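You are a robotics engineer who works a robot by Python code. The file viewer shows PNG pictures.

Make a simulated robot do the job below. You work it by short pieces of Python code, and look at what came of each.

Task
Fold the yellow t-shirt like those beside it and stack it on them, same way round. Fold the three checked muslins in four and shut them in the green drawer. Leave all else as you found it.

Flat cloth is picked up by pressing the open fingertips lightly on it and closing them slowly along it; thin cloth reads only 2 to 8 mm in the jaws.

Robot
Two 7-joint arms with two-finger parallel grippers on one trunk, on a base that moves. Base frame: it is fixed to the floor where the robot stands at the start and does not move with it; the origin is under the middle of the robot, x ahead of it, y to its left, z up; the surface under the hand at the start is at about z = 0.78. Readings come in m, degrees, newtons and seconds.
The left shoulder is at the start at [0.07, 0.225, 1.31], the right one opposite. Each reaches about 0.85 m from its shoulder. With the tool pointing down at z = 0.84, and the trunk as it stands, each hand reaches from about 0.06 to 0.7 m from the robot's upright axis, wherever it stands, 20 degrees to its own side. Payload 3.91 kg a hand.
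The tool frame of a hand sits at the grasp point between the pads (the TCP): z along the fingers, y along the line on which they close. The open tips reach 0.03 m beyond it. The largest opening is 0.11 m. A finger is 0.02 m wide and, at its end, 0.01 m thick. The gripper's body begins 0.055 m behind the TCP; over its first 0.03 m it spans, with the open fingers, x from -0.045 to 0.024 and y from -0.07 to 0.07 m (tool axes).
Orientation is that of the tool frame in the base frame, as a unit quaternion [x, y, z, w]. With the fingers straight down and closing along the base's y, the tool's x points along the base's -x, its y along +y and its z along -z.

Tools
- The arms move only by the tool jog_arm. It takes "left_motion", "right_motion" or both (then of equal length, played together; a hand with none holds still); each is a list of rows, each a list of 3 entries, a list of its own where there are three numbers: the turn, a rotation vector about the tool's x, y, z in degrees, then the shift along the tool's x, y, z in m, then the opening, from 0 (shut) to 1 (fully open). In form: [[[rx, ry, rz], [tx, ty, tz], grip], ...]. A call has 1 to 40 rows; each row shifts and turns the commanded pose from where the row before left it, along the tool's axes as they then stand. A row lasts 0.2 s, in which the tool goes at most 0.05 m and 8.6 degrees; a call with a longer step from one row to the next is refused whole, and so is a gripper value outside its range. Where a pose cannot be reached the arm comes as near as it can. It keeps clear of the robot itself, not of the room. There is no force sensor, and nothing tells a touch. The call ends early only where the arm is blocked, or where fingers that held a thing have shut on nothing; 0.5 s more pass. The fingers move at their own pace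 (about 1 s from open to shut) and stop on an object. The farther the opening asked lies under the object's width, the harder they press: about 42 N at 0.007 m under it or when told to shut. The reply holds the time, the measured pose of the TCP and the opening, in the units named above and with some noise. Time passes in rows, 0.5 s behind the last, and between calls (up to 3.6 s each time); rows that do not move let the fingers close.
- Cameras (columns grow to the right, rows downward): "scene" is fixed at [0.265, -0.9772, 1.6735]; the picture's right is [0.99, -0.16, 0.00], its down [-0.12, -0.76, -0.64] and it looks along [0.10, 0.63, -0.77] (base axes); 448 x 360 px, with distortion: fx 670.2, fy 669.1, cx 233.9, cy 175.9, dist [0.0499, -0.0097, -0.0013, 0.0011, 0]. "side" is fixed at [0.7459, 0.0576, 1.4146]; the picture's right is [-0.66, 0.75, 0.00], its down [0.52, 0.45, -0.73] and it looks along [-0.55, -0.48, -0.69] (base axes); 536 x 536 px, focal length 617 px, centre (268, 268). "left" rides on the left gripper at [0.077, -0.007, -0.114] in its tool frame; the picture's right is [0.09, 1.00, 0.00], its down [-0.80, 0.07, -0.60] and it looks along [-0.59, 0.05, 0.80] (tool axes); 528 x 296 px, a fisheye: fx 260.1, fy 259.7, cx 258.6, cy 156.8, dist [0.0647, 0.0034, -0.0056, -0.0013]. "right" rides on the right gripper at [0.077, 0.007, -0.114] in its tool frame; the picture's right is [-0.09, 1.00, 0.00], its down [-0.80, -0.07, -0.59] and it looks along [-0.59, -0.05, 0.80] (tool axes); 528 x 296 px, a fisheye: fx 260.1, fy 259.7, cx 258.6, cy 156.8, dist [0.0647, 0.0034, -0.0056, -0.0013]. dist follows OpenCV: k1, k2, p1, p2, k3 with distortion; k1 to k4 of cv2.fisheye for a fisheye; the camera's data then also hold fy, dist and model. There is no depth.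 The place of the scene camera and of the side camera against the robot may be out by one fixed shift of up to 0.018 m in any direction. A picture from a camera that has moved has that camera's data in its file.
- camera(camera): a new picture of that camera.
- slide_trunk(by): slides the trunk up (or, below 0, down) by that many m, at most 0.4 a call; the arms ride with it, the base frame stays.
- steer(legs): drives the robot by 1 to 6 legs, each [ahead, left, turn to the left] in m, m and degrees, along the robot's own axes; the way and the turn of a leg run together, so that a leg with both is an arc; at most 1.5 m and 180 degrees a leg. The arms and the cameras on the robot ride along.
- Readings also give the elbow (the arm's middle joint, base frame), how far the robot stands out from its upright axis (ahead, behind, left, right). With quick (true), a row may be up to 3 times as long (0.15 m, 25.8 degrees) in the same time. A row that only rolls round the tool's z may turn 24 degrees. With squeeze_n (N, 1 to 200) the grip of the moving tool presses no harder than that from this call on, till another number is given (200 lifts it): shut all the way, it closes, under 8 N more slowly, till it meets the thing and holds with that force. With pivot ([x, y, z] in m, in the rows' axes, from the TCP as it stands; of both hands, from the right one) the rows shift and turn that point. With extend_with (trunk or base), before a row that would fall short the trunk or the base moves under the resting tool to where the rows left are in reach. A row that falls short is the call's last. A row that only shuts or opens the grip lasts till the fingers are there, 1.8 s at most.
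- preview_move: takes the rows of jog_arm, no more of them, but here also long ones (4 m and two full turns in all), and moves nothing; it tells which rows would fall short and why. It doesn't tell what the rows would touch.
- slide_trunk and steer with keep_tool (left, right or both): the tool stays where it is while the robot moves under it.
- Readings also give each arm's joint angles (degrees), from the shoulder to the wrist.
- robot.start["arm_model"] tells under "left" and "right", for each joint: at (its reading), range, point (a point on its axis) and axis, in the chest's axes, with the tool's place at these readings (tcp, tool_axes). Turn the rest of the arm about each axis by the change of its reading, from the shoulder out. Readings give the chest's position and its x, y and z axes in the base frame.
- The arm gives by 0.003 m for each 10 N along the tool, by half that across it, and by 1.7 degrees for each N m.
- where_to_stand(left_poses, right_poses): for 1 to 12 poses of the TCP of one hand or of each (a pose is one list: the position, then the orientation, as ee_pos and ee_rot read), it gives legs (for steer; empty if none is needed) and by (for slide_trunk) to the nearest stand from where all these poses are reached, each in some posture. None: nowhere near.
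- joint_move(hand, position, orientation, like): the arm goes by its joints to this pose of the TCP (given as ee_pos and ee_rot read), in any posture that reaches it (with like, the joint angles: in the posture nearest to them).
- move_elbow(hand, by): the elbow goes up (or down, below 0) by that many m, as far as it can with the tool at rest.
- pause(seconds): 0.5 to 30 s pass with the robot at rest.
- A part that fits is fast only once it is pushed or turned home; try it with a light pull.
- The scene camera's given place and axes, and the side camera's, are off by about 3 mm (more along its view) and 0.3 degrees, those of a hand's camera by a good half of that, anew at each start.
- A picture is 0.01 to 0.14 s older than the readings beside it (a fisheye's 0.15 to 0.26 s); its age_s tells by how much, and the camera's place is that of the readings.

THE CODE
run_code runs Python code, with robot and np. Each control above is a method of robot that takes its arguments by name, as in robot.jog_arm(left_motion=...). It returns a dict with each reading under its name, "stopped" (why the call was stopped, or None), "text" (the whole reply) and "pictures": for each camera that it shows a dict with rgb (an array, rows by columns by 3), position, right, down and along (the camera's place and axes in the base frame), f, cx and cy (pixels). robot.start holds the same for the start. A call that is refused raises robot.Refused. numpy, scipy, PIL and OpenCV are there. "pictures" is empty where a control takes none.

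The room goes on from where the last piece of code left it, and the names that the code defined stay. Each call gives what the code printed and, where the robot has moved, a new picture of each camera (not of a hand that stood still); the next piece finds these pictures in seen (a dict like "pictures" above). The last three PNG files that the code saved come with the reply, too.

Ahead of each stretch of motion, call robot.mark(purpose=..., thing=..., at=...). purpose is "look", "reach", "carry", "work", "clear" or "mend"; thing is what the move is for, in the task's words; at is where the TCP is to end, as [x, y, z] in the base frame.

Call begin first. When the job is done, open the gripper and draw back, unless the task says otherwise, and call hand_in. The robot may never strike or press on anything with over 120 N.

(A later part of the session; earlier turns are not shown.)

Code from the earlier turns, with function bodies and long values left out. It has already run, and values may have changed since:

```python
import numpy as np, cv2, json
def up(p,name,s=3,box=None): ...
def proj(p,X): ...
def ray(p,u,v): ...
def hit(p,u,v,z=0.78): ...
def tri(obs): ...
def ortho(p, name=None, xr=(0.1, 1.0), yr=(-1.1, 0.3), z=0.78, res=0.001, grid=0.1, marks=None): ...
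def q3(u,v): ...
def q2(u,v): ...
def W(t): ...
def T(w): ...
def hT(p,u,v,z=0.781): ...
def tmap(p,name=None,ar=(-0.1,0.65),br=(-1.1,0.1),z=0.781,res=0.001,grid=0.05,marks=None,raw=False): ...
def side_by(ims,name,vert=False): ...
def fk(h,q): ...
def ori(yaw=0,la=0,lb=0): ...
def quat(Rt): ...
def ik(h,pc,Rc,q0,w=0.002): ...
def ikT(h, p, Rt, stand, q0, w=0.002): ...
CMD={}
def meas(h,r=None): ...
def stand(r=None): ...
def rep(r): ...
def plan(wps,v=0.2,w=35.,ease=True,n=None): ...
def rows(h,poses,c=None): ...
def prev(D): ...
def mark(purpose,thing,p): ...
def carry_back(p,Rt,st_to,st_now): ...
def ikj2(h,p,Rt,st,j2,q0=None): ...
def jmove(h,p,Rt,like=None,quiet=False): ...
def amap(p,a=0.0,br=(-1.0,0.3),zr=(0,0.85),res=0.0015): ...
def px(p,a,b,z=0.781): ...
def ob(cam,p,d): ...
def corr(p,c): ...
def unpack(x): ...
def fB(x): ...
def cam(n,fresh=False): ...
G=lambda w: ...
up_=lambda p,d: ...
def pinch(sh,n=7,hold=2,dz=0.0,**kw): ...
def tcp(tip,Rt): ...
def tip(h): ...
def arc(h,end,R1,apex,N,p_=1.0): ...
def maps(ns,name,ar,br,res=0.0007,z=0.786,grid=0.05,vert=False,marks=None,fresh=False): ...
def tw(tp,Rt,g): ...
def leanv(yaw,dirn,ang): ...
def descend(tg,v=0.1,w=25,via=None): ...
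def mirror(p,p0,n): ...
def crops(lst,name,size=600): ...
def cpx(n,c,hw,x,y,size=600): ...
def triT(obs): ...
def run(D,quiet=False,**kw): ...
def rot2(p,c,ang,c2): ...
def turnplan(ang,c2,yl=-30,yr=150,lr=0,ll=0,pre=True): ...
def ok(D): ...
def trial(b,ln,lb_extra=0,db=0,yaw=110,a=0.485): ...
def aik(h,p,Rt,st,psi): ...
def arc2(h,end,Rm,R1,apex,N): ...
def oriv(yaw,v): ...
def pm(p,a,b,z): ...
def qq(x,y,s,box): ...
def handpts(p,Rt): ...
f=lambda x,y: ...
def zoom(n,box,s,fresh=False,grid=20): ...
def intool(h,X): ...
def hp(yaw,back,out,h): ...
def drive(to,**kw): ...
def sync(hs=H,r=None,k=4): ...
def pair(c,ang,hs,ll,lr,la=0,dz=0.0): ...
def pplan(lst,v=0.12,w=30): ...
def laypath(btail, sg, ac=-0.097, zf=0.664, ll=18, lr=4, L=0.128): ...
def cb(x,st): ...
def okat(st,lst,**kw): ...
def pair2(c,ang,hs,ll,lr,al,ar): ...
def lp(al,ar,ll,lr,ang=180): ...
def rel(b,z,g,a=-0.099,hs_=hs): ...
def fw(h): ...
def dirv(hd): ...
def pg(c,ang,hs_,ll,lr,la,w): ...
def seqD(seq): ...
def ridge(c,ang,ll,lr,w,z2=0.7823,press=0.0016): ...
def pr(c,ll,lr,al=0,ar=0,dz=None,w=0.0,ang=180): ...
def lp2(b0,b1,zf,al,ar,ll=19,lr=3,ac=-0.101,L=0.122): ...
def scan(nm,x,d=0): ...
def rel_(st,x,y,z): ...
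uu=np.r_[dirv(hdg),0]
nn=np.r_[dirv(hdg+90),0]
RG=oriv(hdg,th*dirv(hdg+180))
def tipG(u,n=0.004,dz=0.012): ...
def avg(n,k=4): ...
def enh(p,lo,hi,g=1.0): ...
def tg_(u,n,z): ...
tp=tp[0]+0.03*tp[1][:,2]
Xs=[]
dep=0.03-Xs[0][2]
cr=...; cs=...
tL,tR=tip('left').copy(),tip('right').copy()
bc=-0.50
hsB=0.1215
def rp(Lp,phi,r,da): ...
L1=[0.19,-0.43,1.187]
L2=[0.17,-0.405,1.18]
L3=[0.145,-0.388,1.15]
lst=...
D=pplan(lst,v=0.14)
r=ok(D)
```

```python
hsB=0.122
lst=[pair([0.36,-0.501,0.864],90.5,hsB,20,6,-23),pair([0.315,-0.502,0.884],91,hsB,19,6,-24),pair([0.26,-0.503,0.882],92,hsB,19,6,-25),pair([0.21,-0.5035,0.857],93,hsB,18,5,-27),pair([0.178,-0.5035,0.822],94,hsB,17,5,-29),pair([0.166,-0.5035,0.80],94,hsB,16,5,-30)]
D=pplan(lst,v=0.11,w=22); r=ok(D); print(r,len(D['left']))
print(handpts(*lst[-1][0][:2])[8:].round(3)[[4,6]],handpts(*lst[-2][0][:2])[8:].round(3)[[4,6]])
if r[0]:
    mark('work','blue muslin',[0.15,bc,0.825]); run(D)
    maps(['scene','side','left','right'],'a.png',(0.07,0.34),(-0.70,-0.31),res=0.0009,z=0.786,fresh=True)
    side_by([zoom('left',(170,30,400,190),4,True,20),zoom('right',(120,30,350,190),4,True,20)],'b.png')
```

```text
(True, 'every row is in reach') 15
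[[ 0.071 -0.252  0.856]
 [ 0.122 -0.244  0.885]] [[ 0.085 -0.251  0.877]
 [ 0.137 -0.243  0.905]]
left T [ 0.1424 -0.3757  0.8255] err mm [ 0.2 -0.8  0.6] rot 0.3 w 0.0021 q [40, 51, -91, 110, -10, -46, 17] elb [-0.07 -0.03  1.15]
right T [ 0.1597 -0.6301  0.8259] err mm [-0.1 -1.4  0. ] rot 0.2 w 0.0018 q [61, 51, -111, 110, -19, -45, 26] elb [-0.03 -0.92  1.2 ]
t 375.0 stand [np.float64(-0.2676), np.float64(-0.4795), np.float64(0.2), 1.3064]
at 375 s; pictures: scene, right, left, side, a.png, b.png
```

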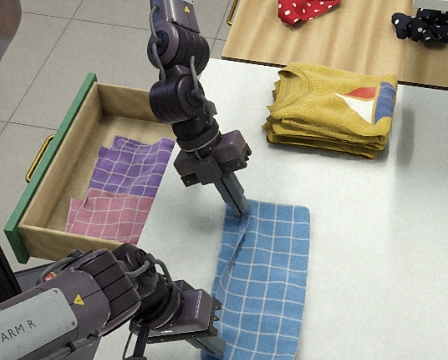

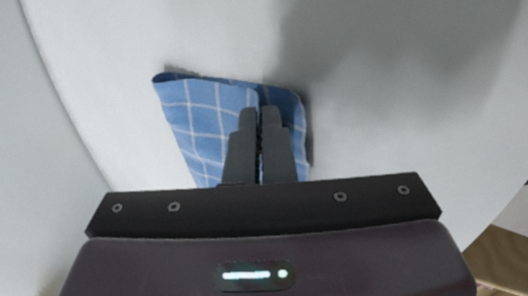

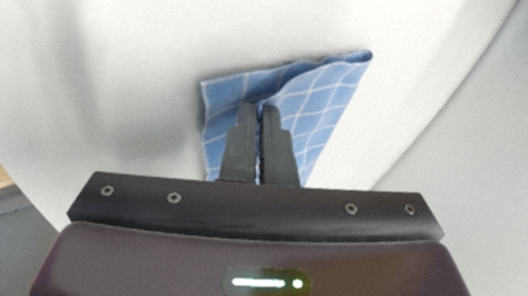

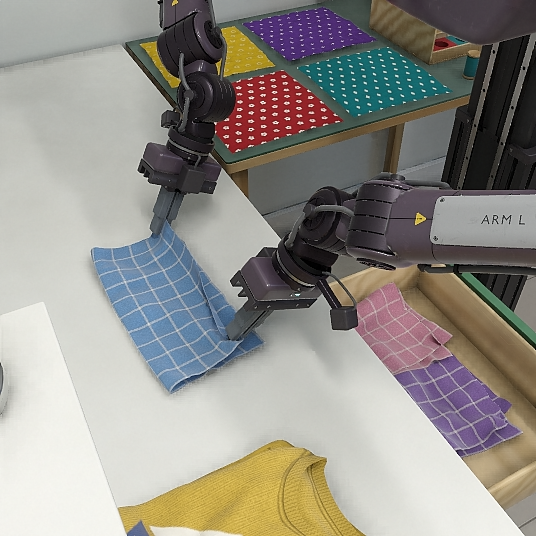

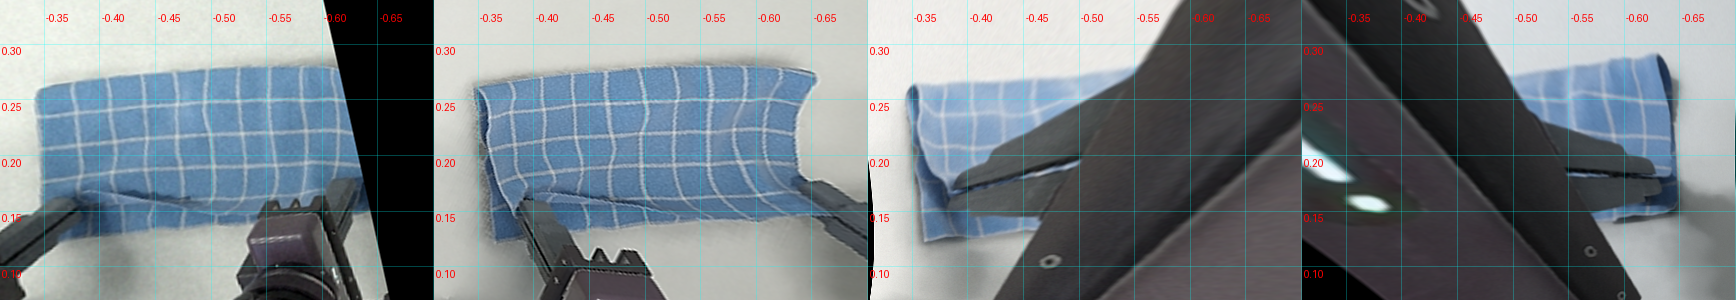

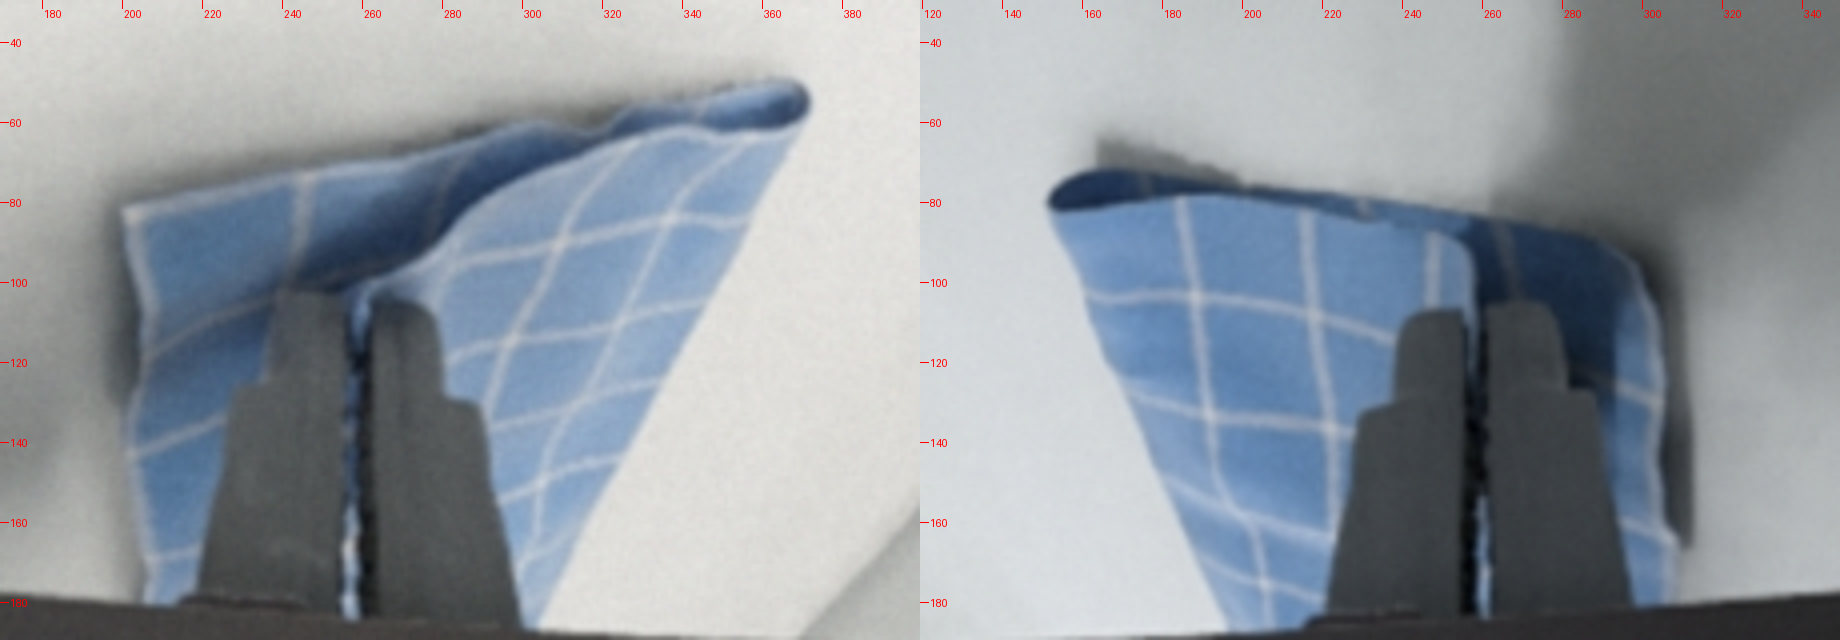

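```python
f_=dirv(4)
seq=[pg([*(np.array([0.166,-0.503])+(a-0.186)*f_),z],94.5,0.1235,16,5,-30,w) for a,z,w in((0.183,0.7965,0.004),(0.181,0.7955,0.012),(0.180,0.796,0.016),(0.176,0.796,0.016),(0.169,0.7955,0.016),(0.160,0.7955,0.016),(0.149,0.797,0.016),(0.14,0.806,0.018),(0.136,0.83,0.022),(0.14,0.858,0.026),(0.146,0.875,0.03))]
D=seqD(seq); r=ok(D); print(r)
if r[0]:
    mark('clear','blue muslin',[0.11,bc,0.90]); run(D)
    maps(['scene','side','left','right'],'a.png',(0.08,0.32),(-0.68,-0.32),res=0.0008,z=0.786,fresh=True)
    side_by([zoom('side',(70,210,280,405),4,True,20),zoom('scene',(180,185,340,360),4,True,20)],'b.png')
```

```text
(True, 'every row is in reach')
left T [ 0.1011 -0.3768  0.9   ] err mm [ 0.1 -0.8  0.1] rot 0.2 w 0.0301 q [41, 58, -87, 128, -20, -55, 26] elb [-0.09 -0.01  1.17]
right T [ 0.1216 -0.6333  0.9003] err mm [ 0.5 -0.7 -0.6] rot 0.1 w 0.0302 q [66, 61, -107, 126, -32, -50, 34] elb [-0.05 -0.95  1.23]
t 378.2 stand [np.float64(-0.2676), np.float64(-0.4795), np.float64(0.2), 1.3055]
at 378 s; pictures: scene, right, left, side, a.png, b.png
```

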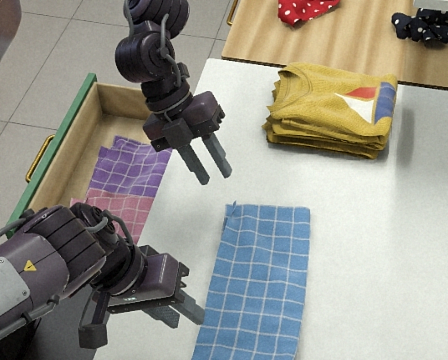

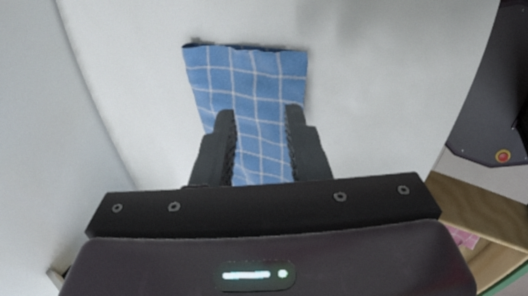

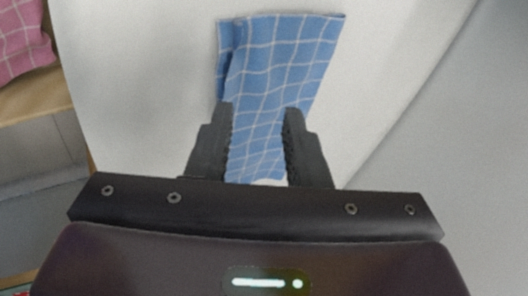

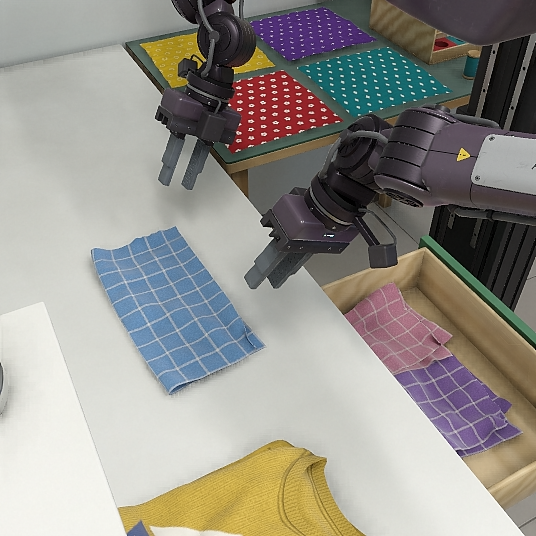

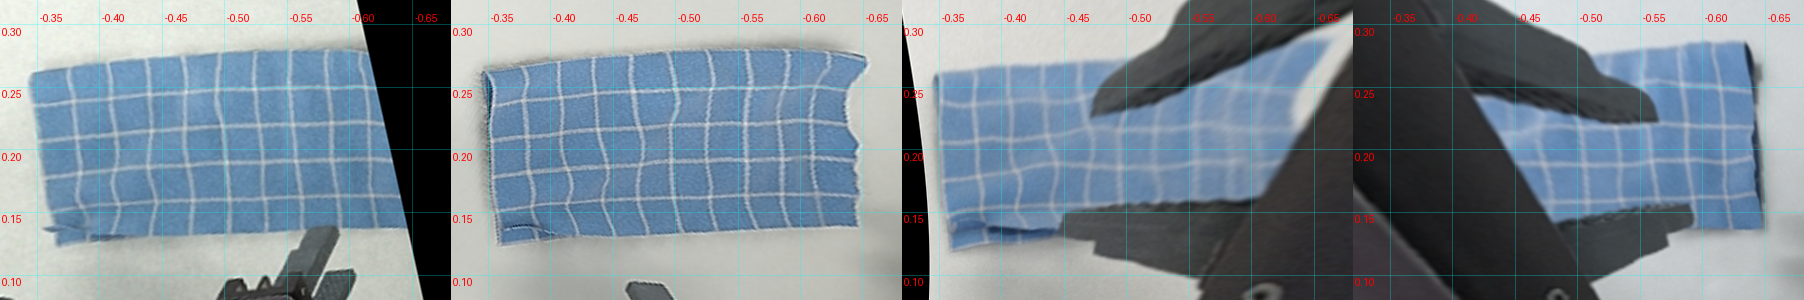

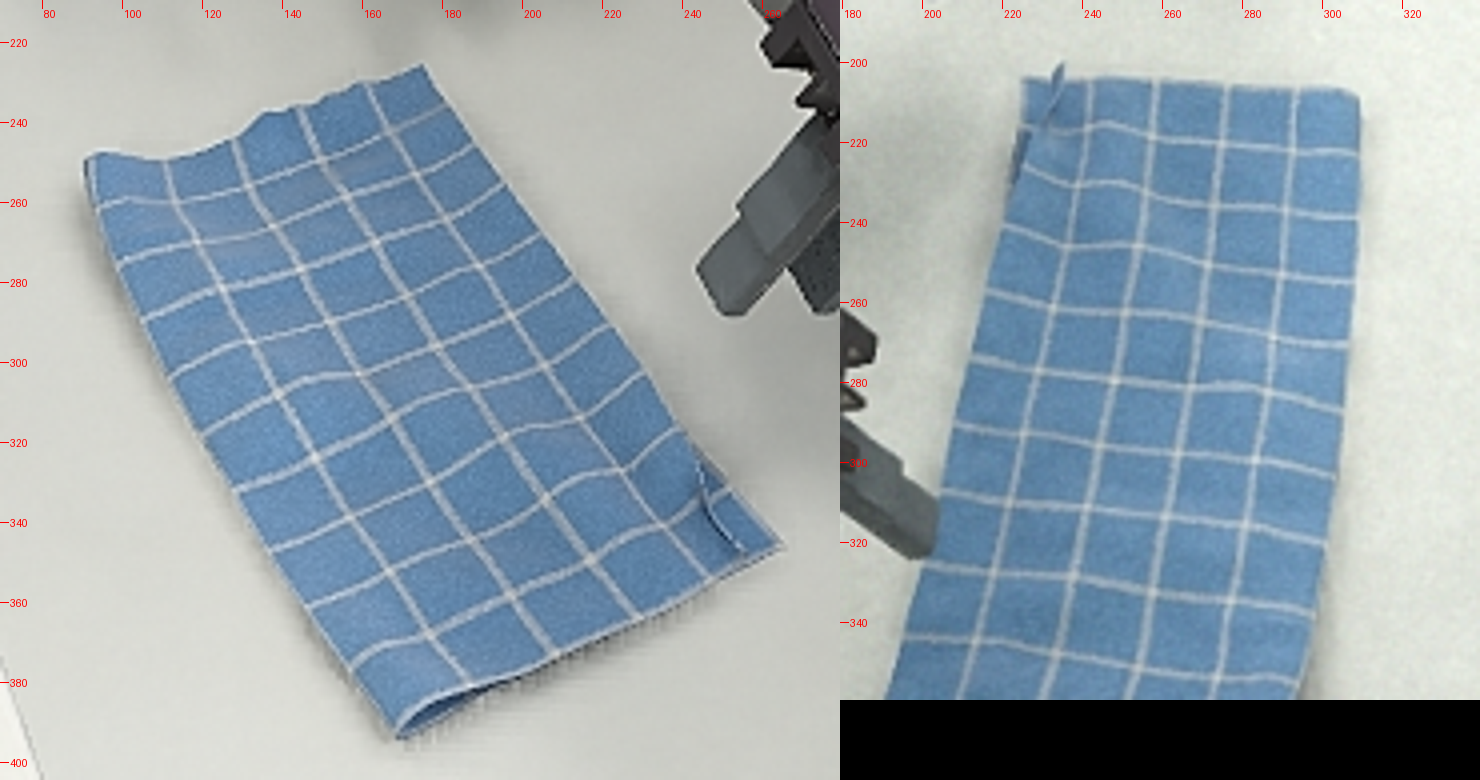

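```python
hs=0.047; cM=np.array([0.2075,-0.5005]); angM=183.5; ll_,lr_=22,3
tg=ridge(cM,angM,ll_,lr_,0.046,press=0.002)
tgL=tg['left']; tg['left']=(up_(tgL[0],0.022),tgL[1],G(0.052))
via={'left':[tw([0.13,-0.42,0.868],oriv(-43,(-24,7)),G(0.04)),tw(up_(tg['left'][0],0.035),tg['left'][1],G(0.052))],
     'right':[tw([0.215,-0.585,0.865],oriv(138,(-12,-6)),G(0.038)),tw(up_(tg['right'][0],0.04),tg['right'][1],G(0.046))]}
D=descend(tg,v=0.15,w=42,via=via); r=ok(D); print(r)
if r[0]:
    mark('reach','blue muslin',tcp(tg['right'][0],tg['right'][1])); run(D)
    a1=[zoom('left',(110,30,410,160),3,True,20),zoom('right',(110,30,410,160),3,True,20)]
    try: pinch({'right':(0,0)},n=7,hold=1)
    except RuntimeError: run({'right':[(CMD['right'][0],CMD['right'][1],0.0)]})
    a2=[zoom('left',(110,30,410,160),3,True,20),zoom('right',(110,30,410,160),3,True,20)]
    side_by(a1,'a.png'); side_by(a2,'b.png')
```

```text
(True, 'every row is in reach')
left T [ 0.1492 -0.5046  0.8332] err mm [-0.1 -0.6 -0.7] rot 0.1 w 0.0511 q [26, 13, -62, 91, -47, -78, 111] elb [-0.07 -0.2   1.04]
right T [ 0.2573 -0.4975  0.8122] err mm [1.4 0.  1.4] rot 0.3 w 0.0451 q [74, -3, -117, 46, -62, 8, -40] elb [ 0.08 -0.67  1.22]
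t 382.3 stand [np.float64(-0.2676), np.float64(-0.4795), np.float64(0.2), 1.306]
left T [ 0.149  -0.5049  0.8334] err mm [-0.3 -0.9 -0.5] rot 0.1 w 0.0511 q [26, 13, -62, 91, -47, -78, 111] elb [-0.07 -0.2   1.04]
right T [ 0.258  -0.4977  0.8123] err mm [ 2.1 -0.1  1.5] rot 0.1 w 0.0088 q [74, -3, -117, 45, -62, 9, -40] elb [ 0.08 -0.67  1.22]
t 390.3 stand [np.float64(-0.2676), np.float64(-0.4795), np.float64(0.2), 1.3059]
at 390 s; pictures: scene, right, left, side, a.png, b.png
```

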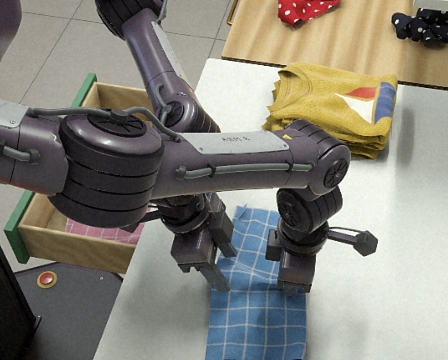

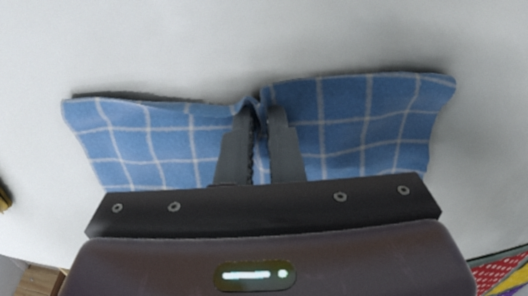

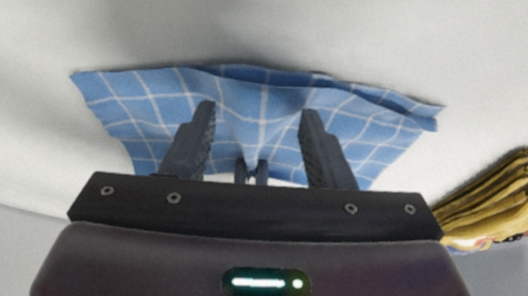

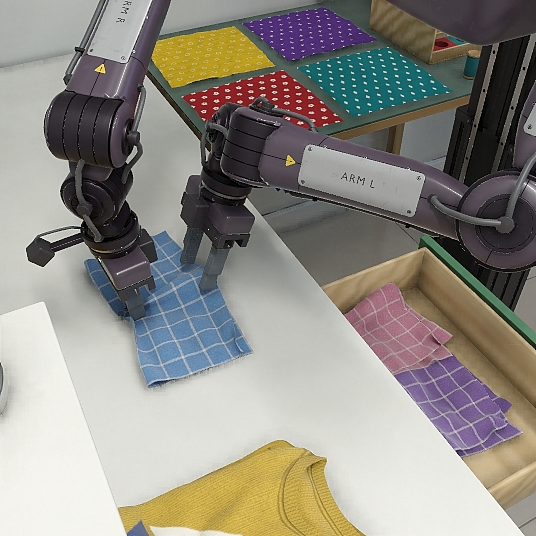

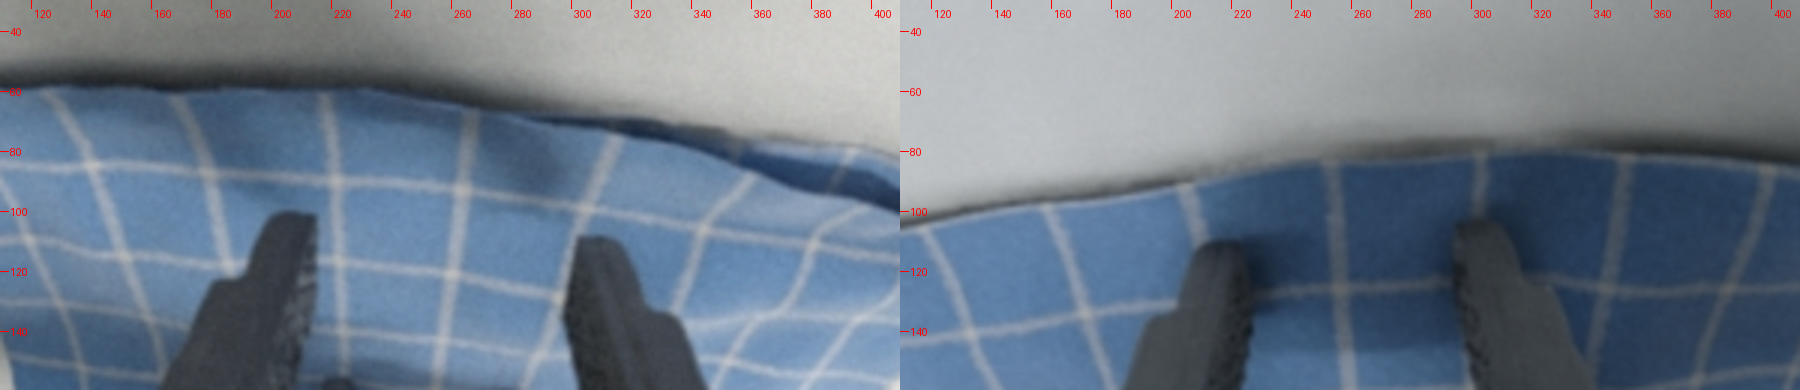

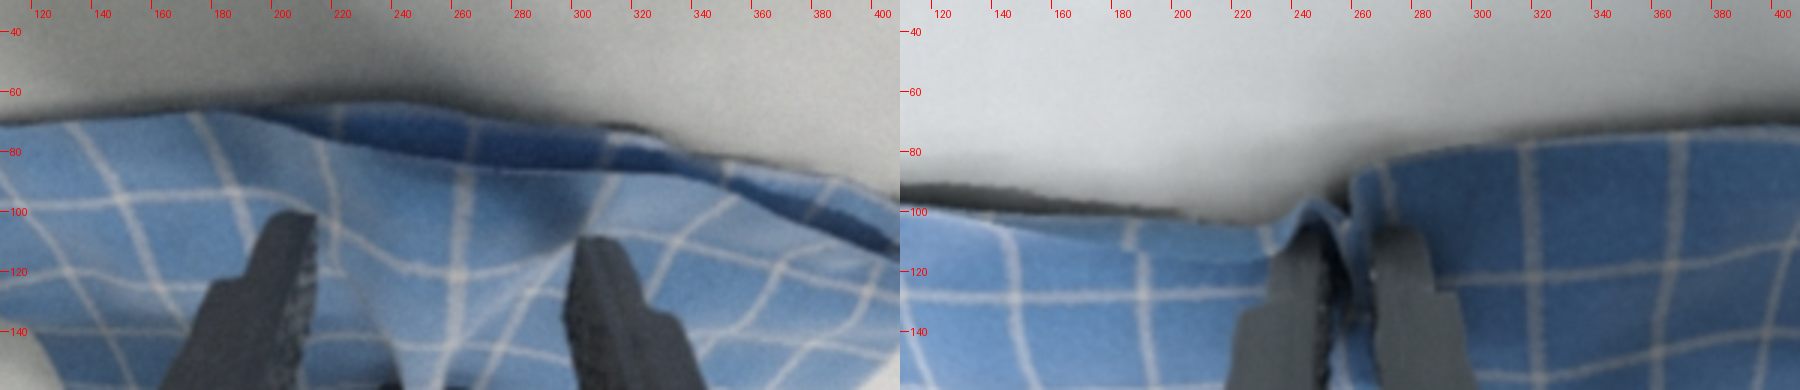

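```python
cs,cr,cd,cl=avg('scene',2),avg('right',3),avg('side',3),avg('left',2)
side_by([zoom(enh(cr,5,170),(205,75,315,185),8,False,10),zoom(enh(cd,10,220),(105,280,185,345),11,False,10)],'a.png')
zoom(enh(cl,5,220),(200,120,310,185),9,False,10).save('b.png')
print(robot.camera(camera='side')['right_gripper_width'])
```

```text
Traceback (most recent call last):
  File "code179", line 4, in <module>
    print(robot.camera(camera='side')['right_gripper_width'])
          ~~~~~~~~~~~~~~~~~~~~~~~~~~~^^^^^^^^^^^^^^^^^^^^^^^
KeyError: 'right_gripper_width'
at 390 s; pictures: a.png, b.png
```

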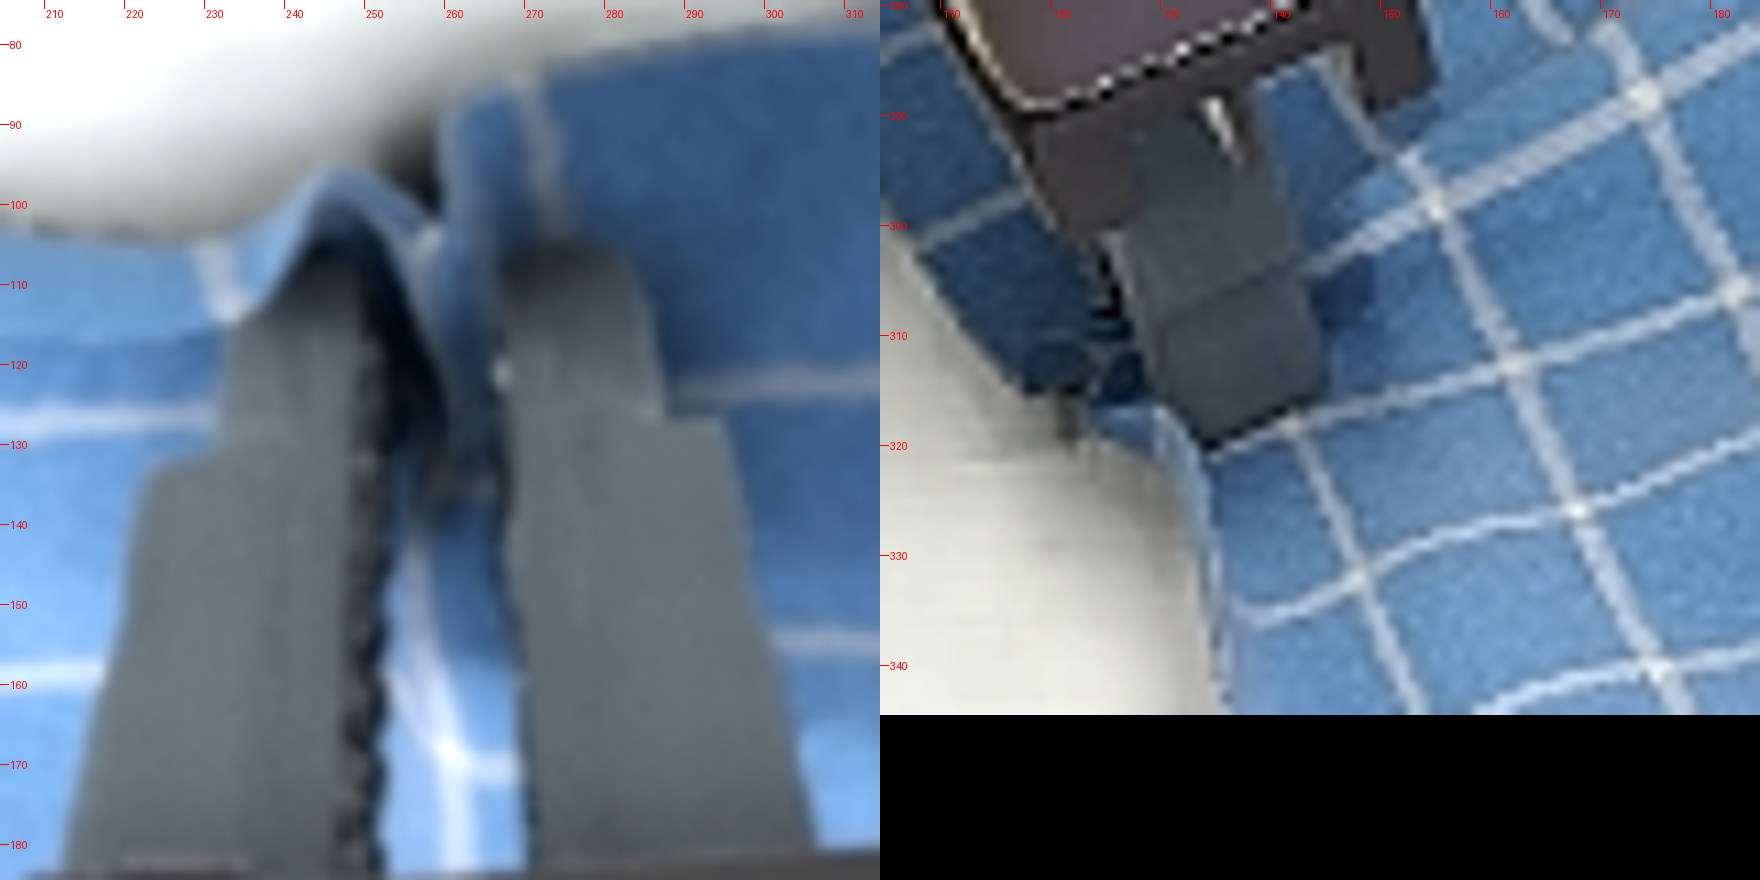

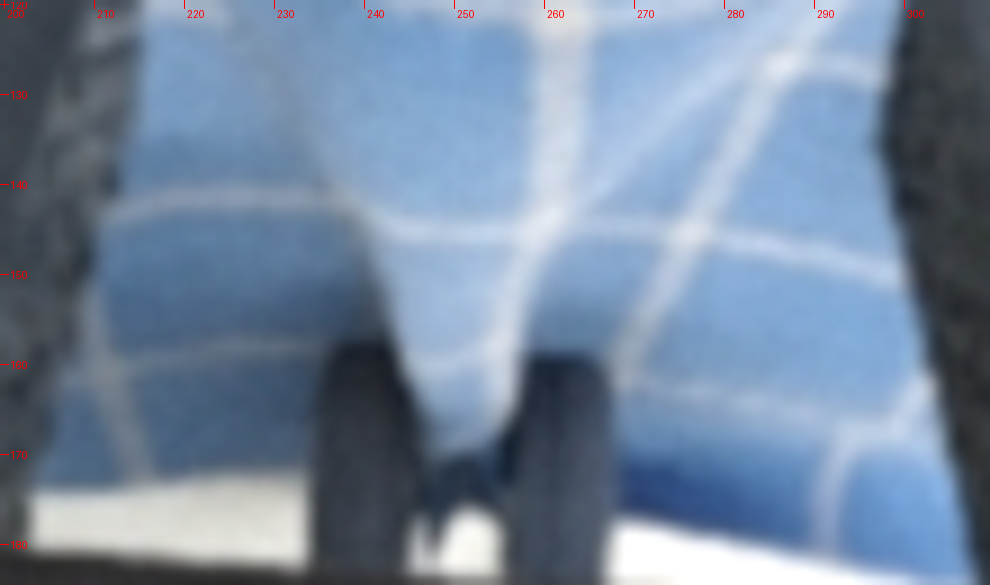

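```python
RRm=CMD['right'][1]; RLm=CMD['left'][1]; tR0=tip('right').copy()
D={'right':[tw(tR0+[0,0,z],RRm,0.0) for z in(0.003,0.008,0.018,0.028,0.033)]}
mark('work','blue muslin',D['right'][-1][0])
try: run(D)
except RuntimeError: pass
side_by([zoom('left',(110,30,410,180),3,True,20),zoom('right',(110,30,410,180),3,True,20)],'a.png')
zoom('side',(80,220,270,400),5,True,20).save('b.png')
```

```text
left T [ 0.1493 -0.5048  0.8332] err mm [-0.1 -0.8 -0.7] rot 0.1 w 0.0511 q [25, 13, -62, 91, -47, -78, 111] elb [-0.07 -0.2   1.04]
right T [ 0.2572 -0.498   0.8426] err mm [ 1.2 -0.4 -1.2] rot 0.3 w 0.0081 q [78, 0, -115, 52, -65, 8, -38] elb [ 0.09 -0.68  1.24]
t 391.8 stand [np.float64(-0.2676), np.float64(-0.4795), np.float64(0.2), 1.3059]
at 392 s; pictures: scene, right, side, a.png, b.png
```

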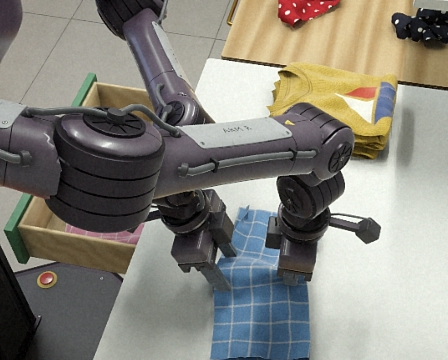

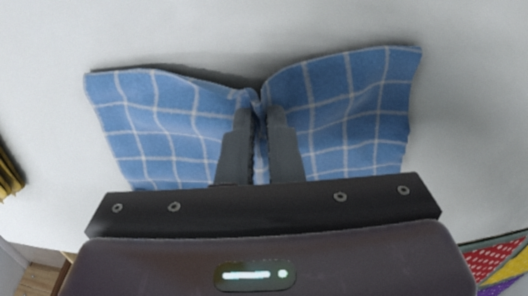

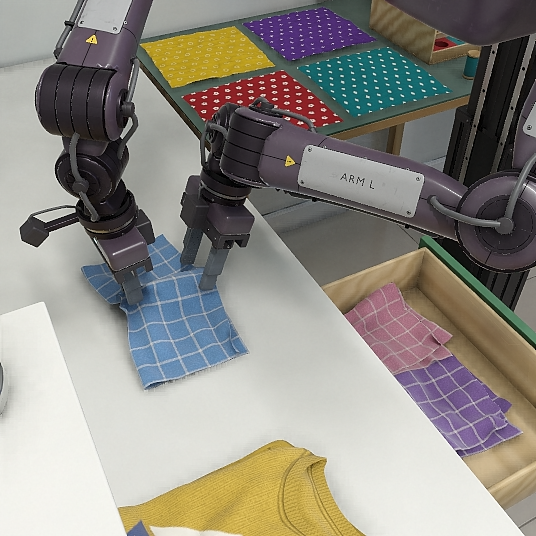

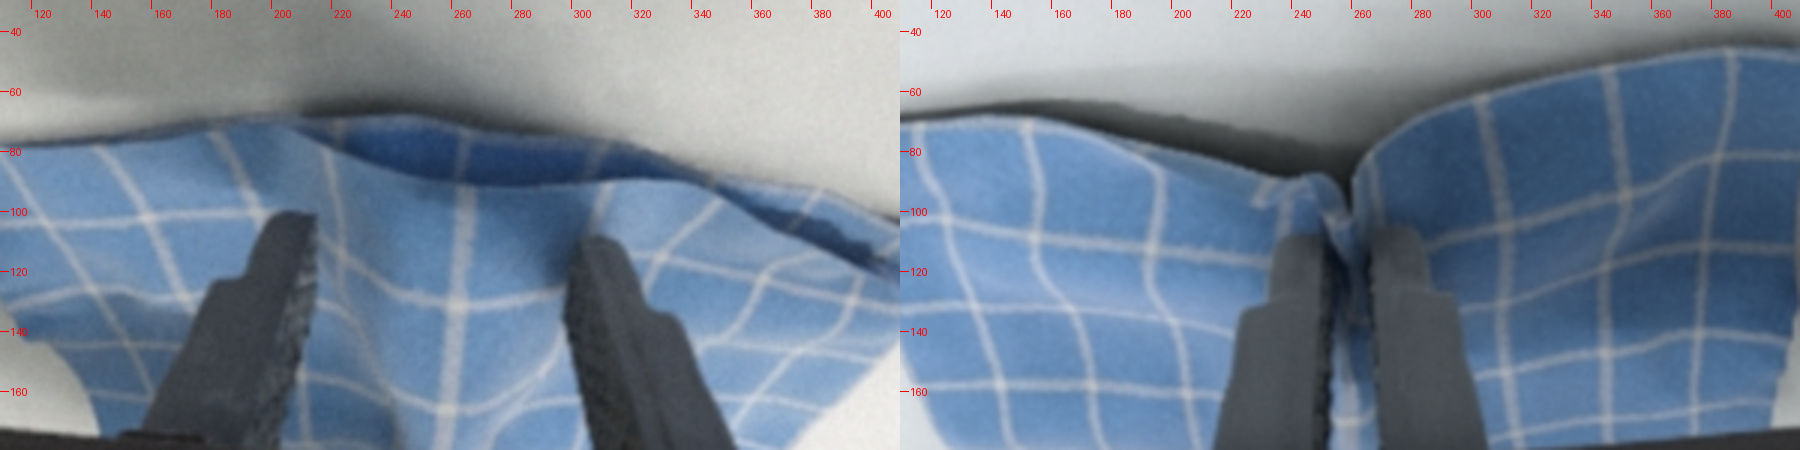

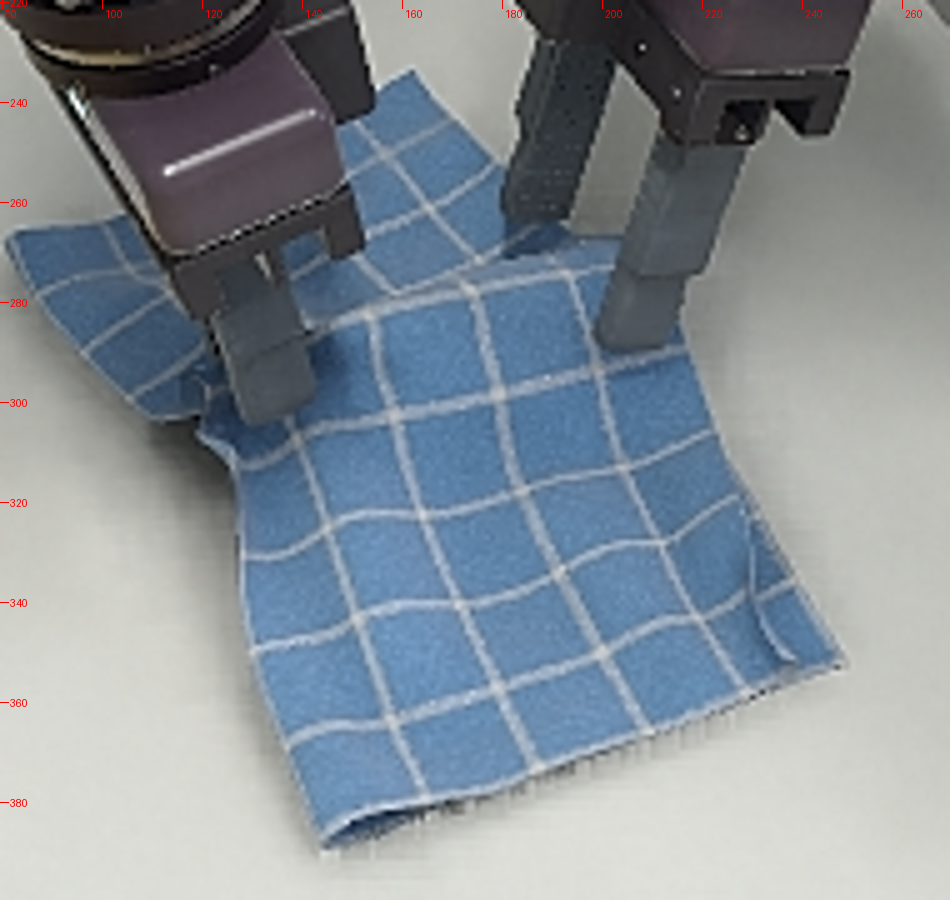

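```python
tn=tgL[0]+[0.001,0.001,-0.0003]
D={'left':[tw(up_(tn,z),RLm,G(0.052)) for z in(0.015,0.007,0.002,0.0)]+[tw(tn+[0,0,0.00002*i],RLm,G(0.052*(1-i/6))) for i in range(1,7)]}
D['left']+=[D['left'][-1]]
mark('reach','blue muslin',tcp(tn,RLm))
try: run(D)
except RuntimeError: run({'left':[(CMD['left'][0],CMD['left'][1],0.0)]})
side_by([zoom('left',(110,30,410,180),4,True,20),zoom('side',(100,220,270,400),4,True,20)],'a.png')
```

```text
left T [ 0.1506 -0.5042  0.813 ] err mm [ 0.2 -1.1  1.3] rot 0.2 w 0.0028 q [29, 14, -67, 88, -44, -74, 113] elb [-0.05 -0.2   1.05]
right T [ 0.2567 -0.4982  0.8429] err mm [ 0.8 -0.6 -0.9] rot 0.3 w 0.0081 q [78, 0, -115, 52, -65, 7, -38] elb [ 0.09 -0.68  1.24]
t 396.1 stand [np.float64(-0.2676), np.float64(-0.4795), np.float64(0.2), 1.306]
at 396 s; pictures: scene, left, side, a.png
```

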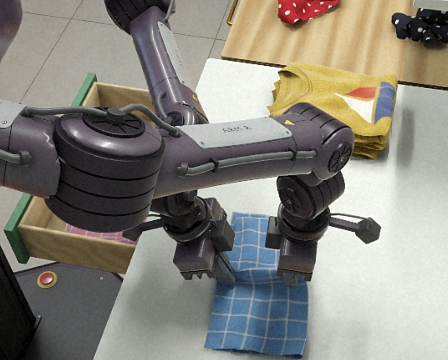

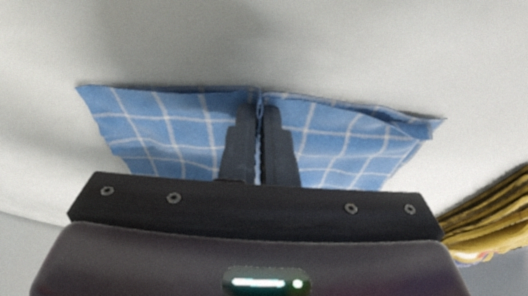

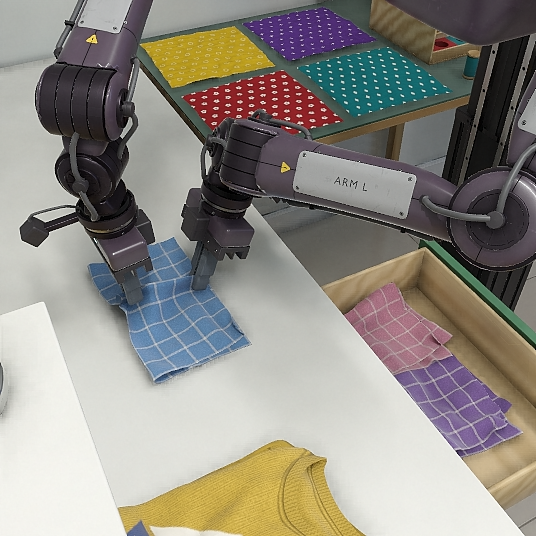

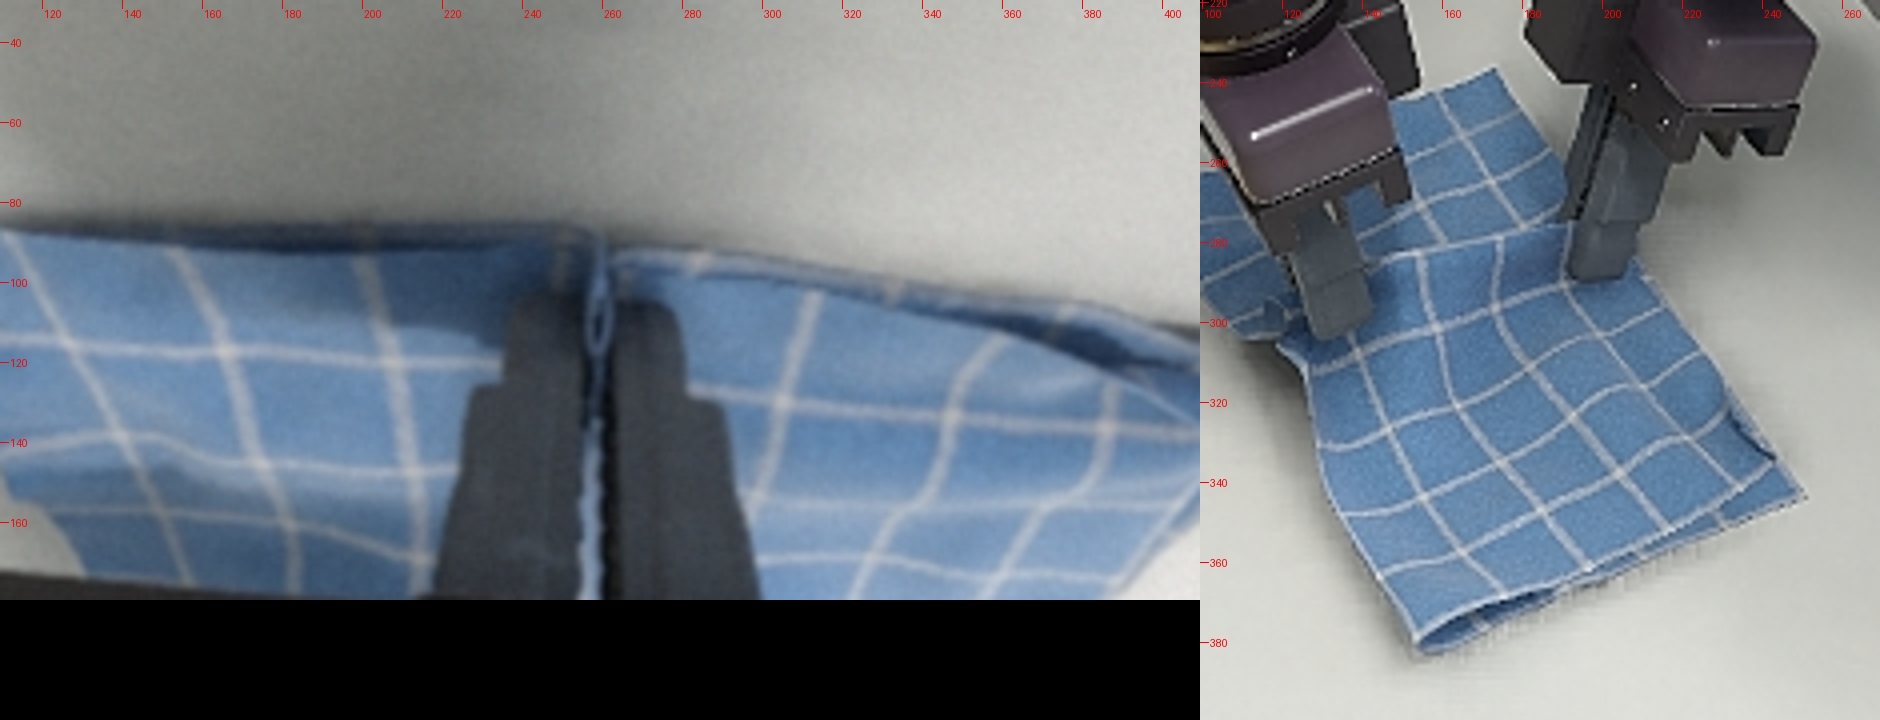

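```python
hs=0.047; DZ=-0.003
D=pplan([pr([0.207,-0.50,0.85],22,3,ang=183),pr([0.197,-0.492,0.94],22,3,ang=180)],v=0.1); r=ok(D); print(r)
if r[0]:
    mark('work','blue muslin',[0.197,-0.492,0.97]); run(D)
def lp3(al,ar,zf=0.672,b0=-0.32,b1=-0.165,ac=-0.097):
    F=[(0,0.125,0),(0.09,0.114,.1),(0.31,0.098,.35),(0.56,0.072,.6),(0.79,0.043,.85),(0.95,0.021,1),(1,0.013,1)]
    return [pr([ac,b0+(b1-b0)*f,zf+z],19,3,al*k,ar*k,dz=DZ*(1-k)) for f,z,k in F]
for st in([-0.52,-0.22,0],[-0.52,-0.26,0],[-0.49,-0.22,0],[-0.52,-0.18,0],[-0.55,-0.22,0]):
  for al,ar in((12,10),(8,0)):
    lst=[pr([-0.09,-0.31,0.90],20,3)]+lp3(al,ar)+[pr([-0.097,-0.135,0.685],19,3,al,ar),pr([-0.097,-0.14,0.84],19,3,al,ar)]
    r=okat(st,lst,v=0.1); print(st,al,ar,r[0],'' if r[0] else r[1][:120])
side_by([zoom('left',(160,0,360,150),4,True,20),zoom('right',(160,0,360,150),4,True,20)],'a.png')
side_by([zoom('side',(80,180,270,360),4,True,20),zoom('scene',(170,150,340,330),4,True,20)],'b.png')
```

```text
(True, 'every row is in reach')
left T [ 0.1389 -0.4923  0.9638] err mm [ 0.1 -0.3 -1. ] rot 0.2 w 0.0028 q [4, -7, -29, 110, -64, -106, 90] elb [-0.16 -0.3   1.01]
right T [ 0.2462 -0.4927  0.9718] err mm [ 0.6 -0.7 -1.2] rot 0.1 w 0.0081 q [95, 7, -113, 73, -71, 14, -23] elb [ 0.1  -0.72  1.33]
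t 398.3 stand [np.float64(-0.2676), np.float64(-0.4795), np.float64(0.2), 1.3061]
[-0.52, -0.22, 0] 12 10 False right hand would fall short: row 20, 22, 23, 24, 25, 32, 33, 34 (row 20: the arm would meet the robot's body; short by 0
[-0.52, -0.22, 0] 8 0 False right hand would fall short: row 22, 23, 24 (row 22: the arm would meet the robot's body; short by 0.008 m and 0.0 degre
[-0.52, -0.26, 0] 12 10 False right hand would fall short: row 17, 18, 19, 20, 21, 22, 23 (row 17: the arm would meet the robot's body; short by 0.011
[-0.52, -0.26, 0] 8 0 False right hand would fall short: row 19, 20, 21, 22, 23 (row 19: the arm would meet the robot's body; short by 0.018 m and 0
[-0.49, -0.22, 0] 12 10 False right hand would fall short: row 22, 23, 24, 25 (row 22: the arm would meet the robot's body; short by 0.007 m and 0.0 d
[-0.49, -0.22, 0] 8 0 False right hand would fall short: row 24 (row 24: the arm would meet the robot's body; short by 0.021 m and 0.0 degrees; anot
[-0.52, -0.18, 0] 12 10 False right hand would fall short: row 24, 25, 26, 27 (row 24: the arm would meet the robot's body; short by 0.016 m and 1.0 d
[-0.52, -0.18, 0] 8 0 False right hand would fall short: row 26 (row 26: the arm would meet the robot's body; short by 0.014 m and 0.0 degrees; anot
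[-0.55, -0.22, 0] 12 10 False right hand would fall short: row 18, 19, 20, 21, 22, 23, 24 (row 18: the arm would meet the robot's body; short by 0.003
[-0.55, -0.22, 0] 8 0 False right hand would fall short: row 20, 21, 22, 23, 24 (row 20: the arm would meet the robot's body; short by 0.011 m and 0
at 399 s; pictures: scene, right, left, side, a.png, b.png
```

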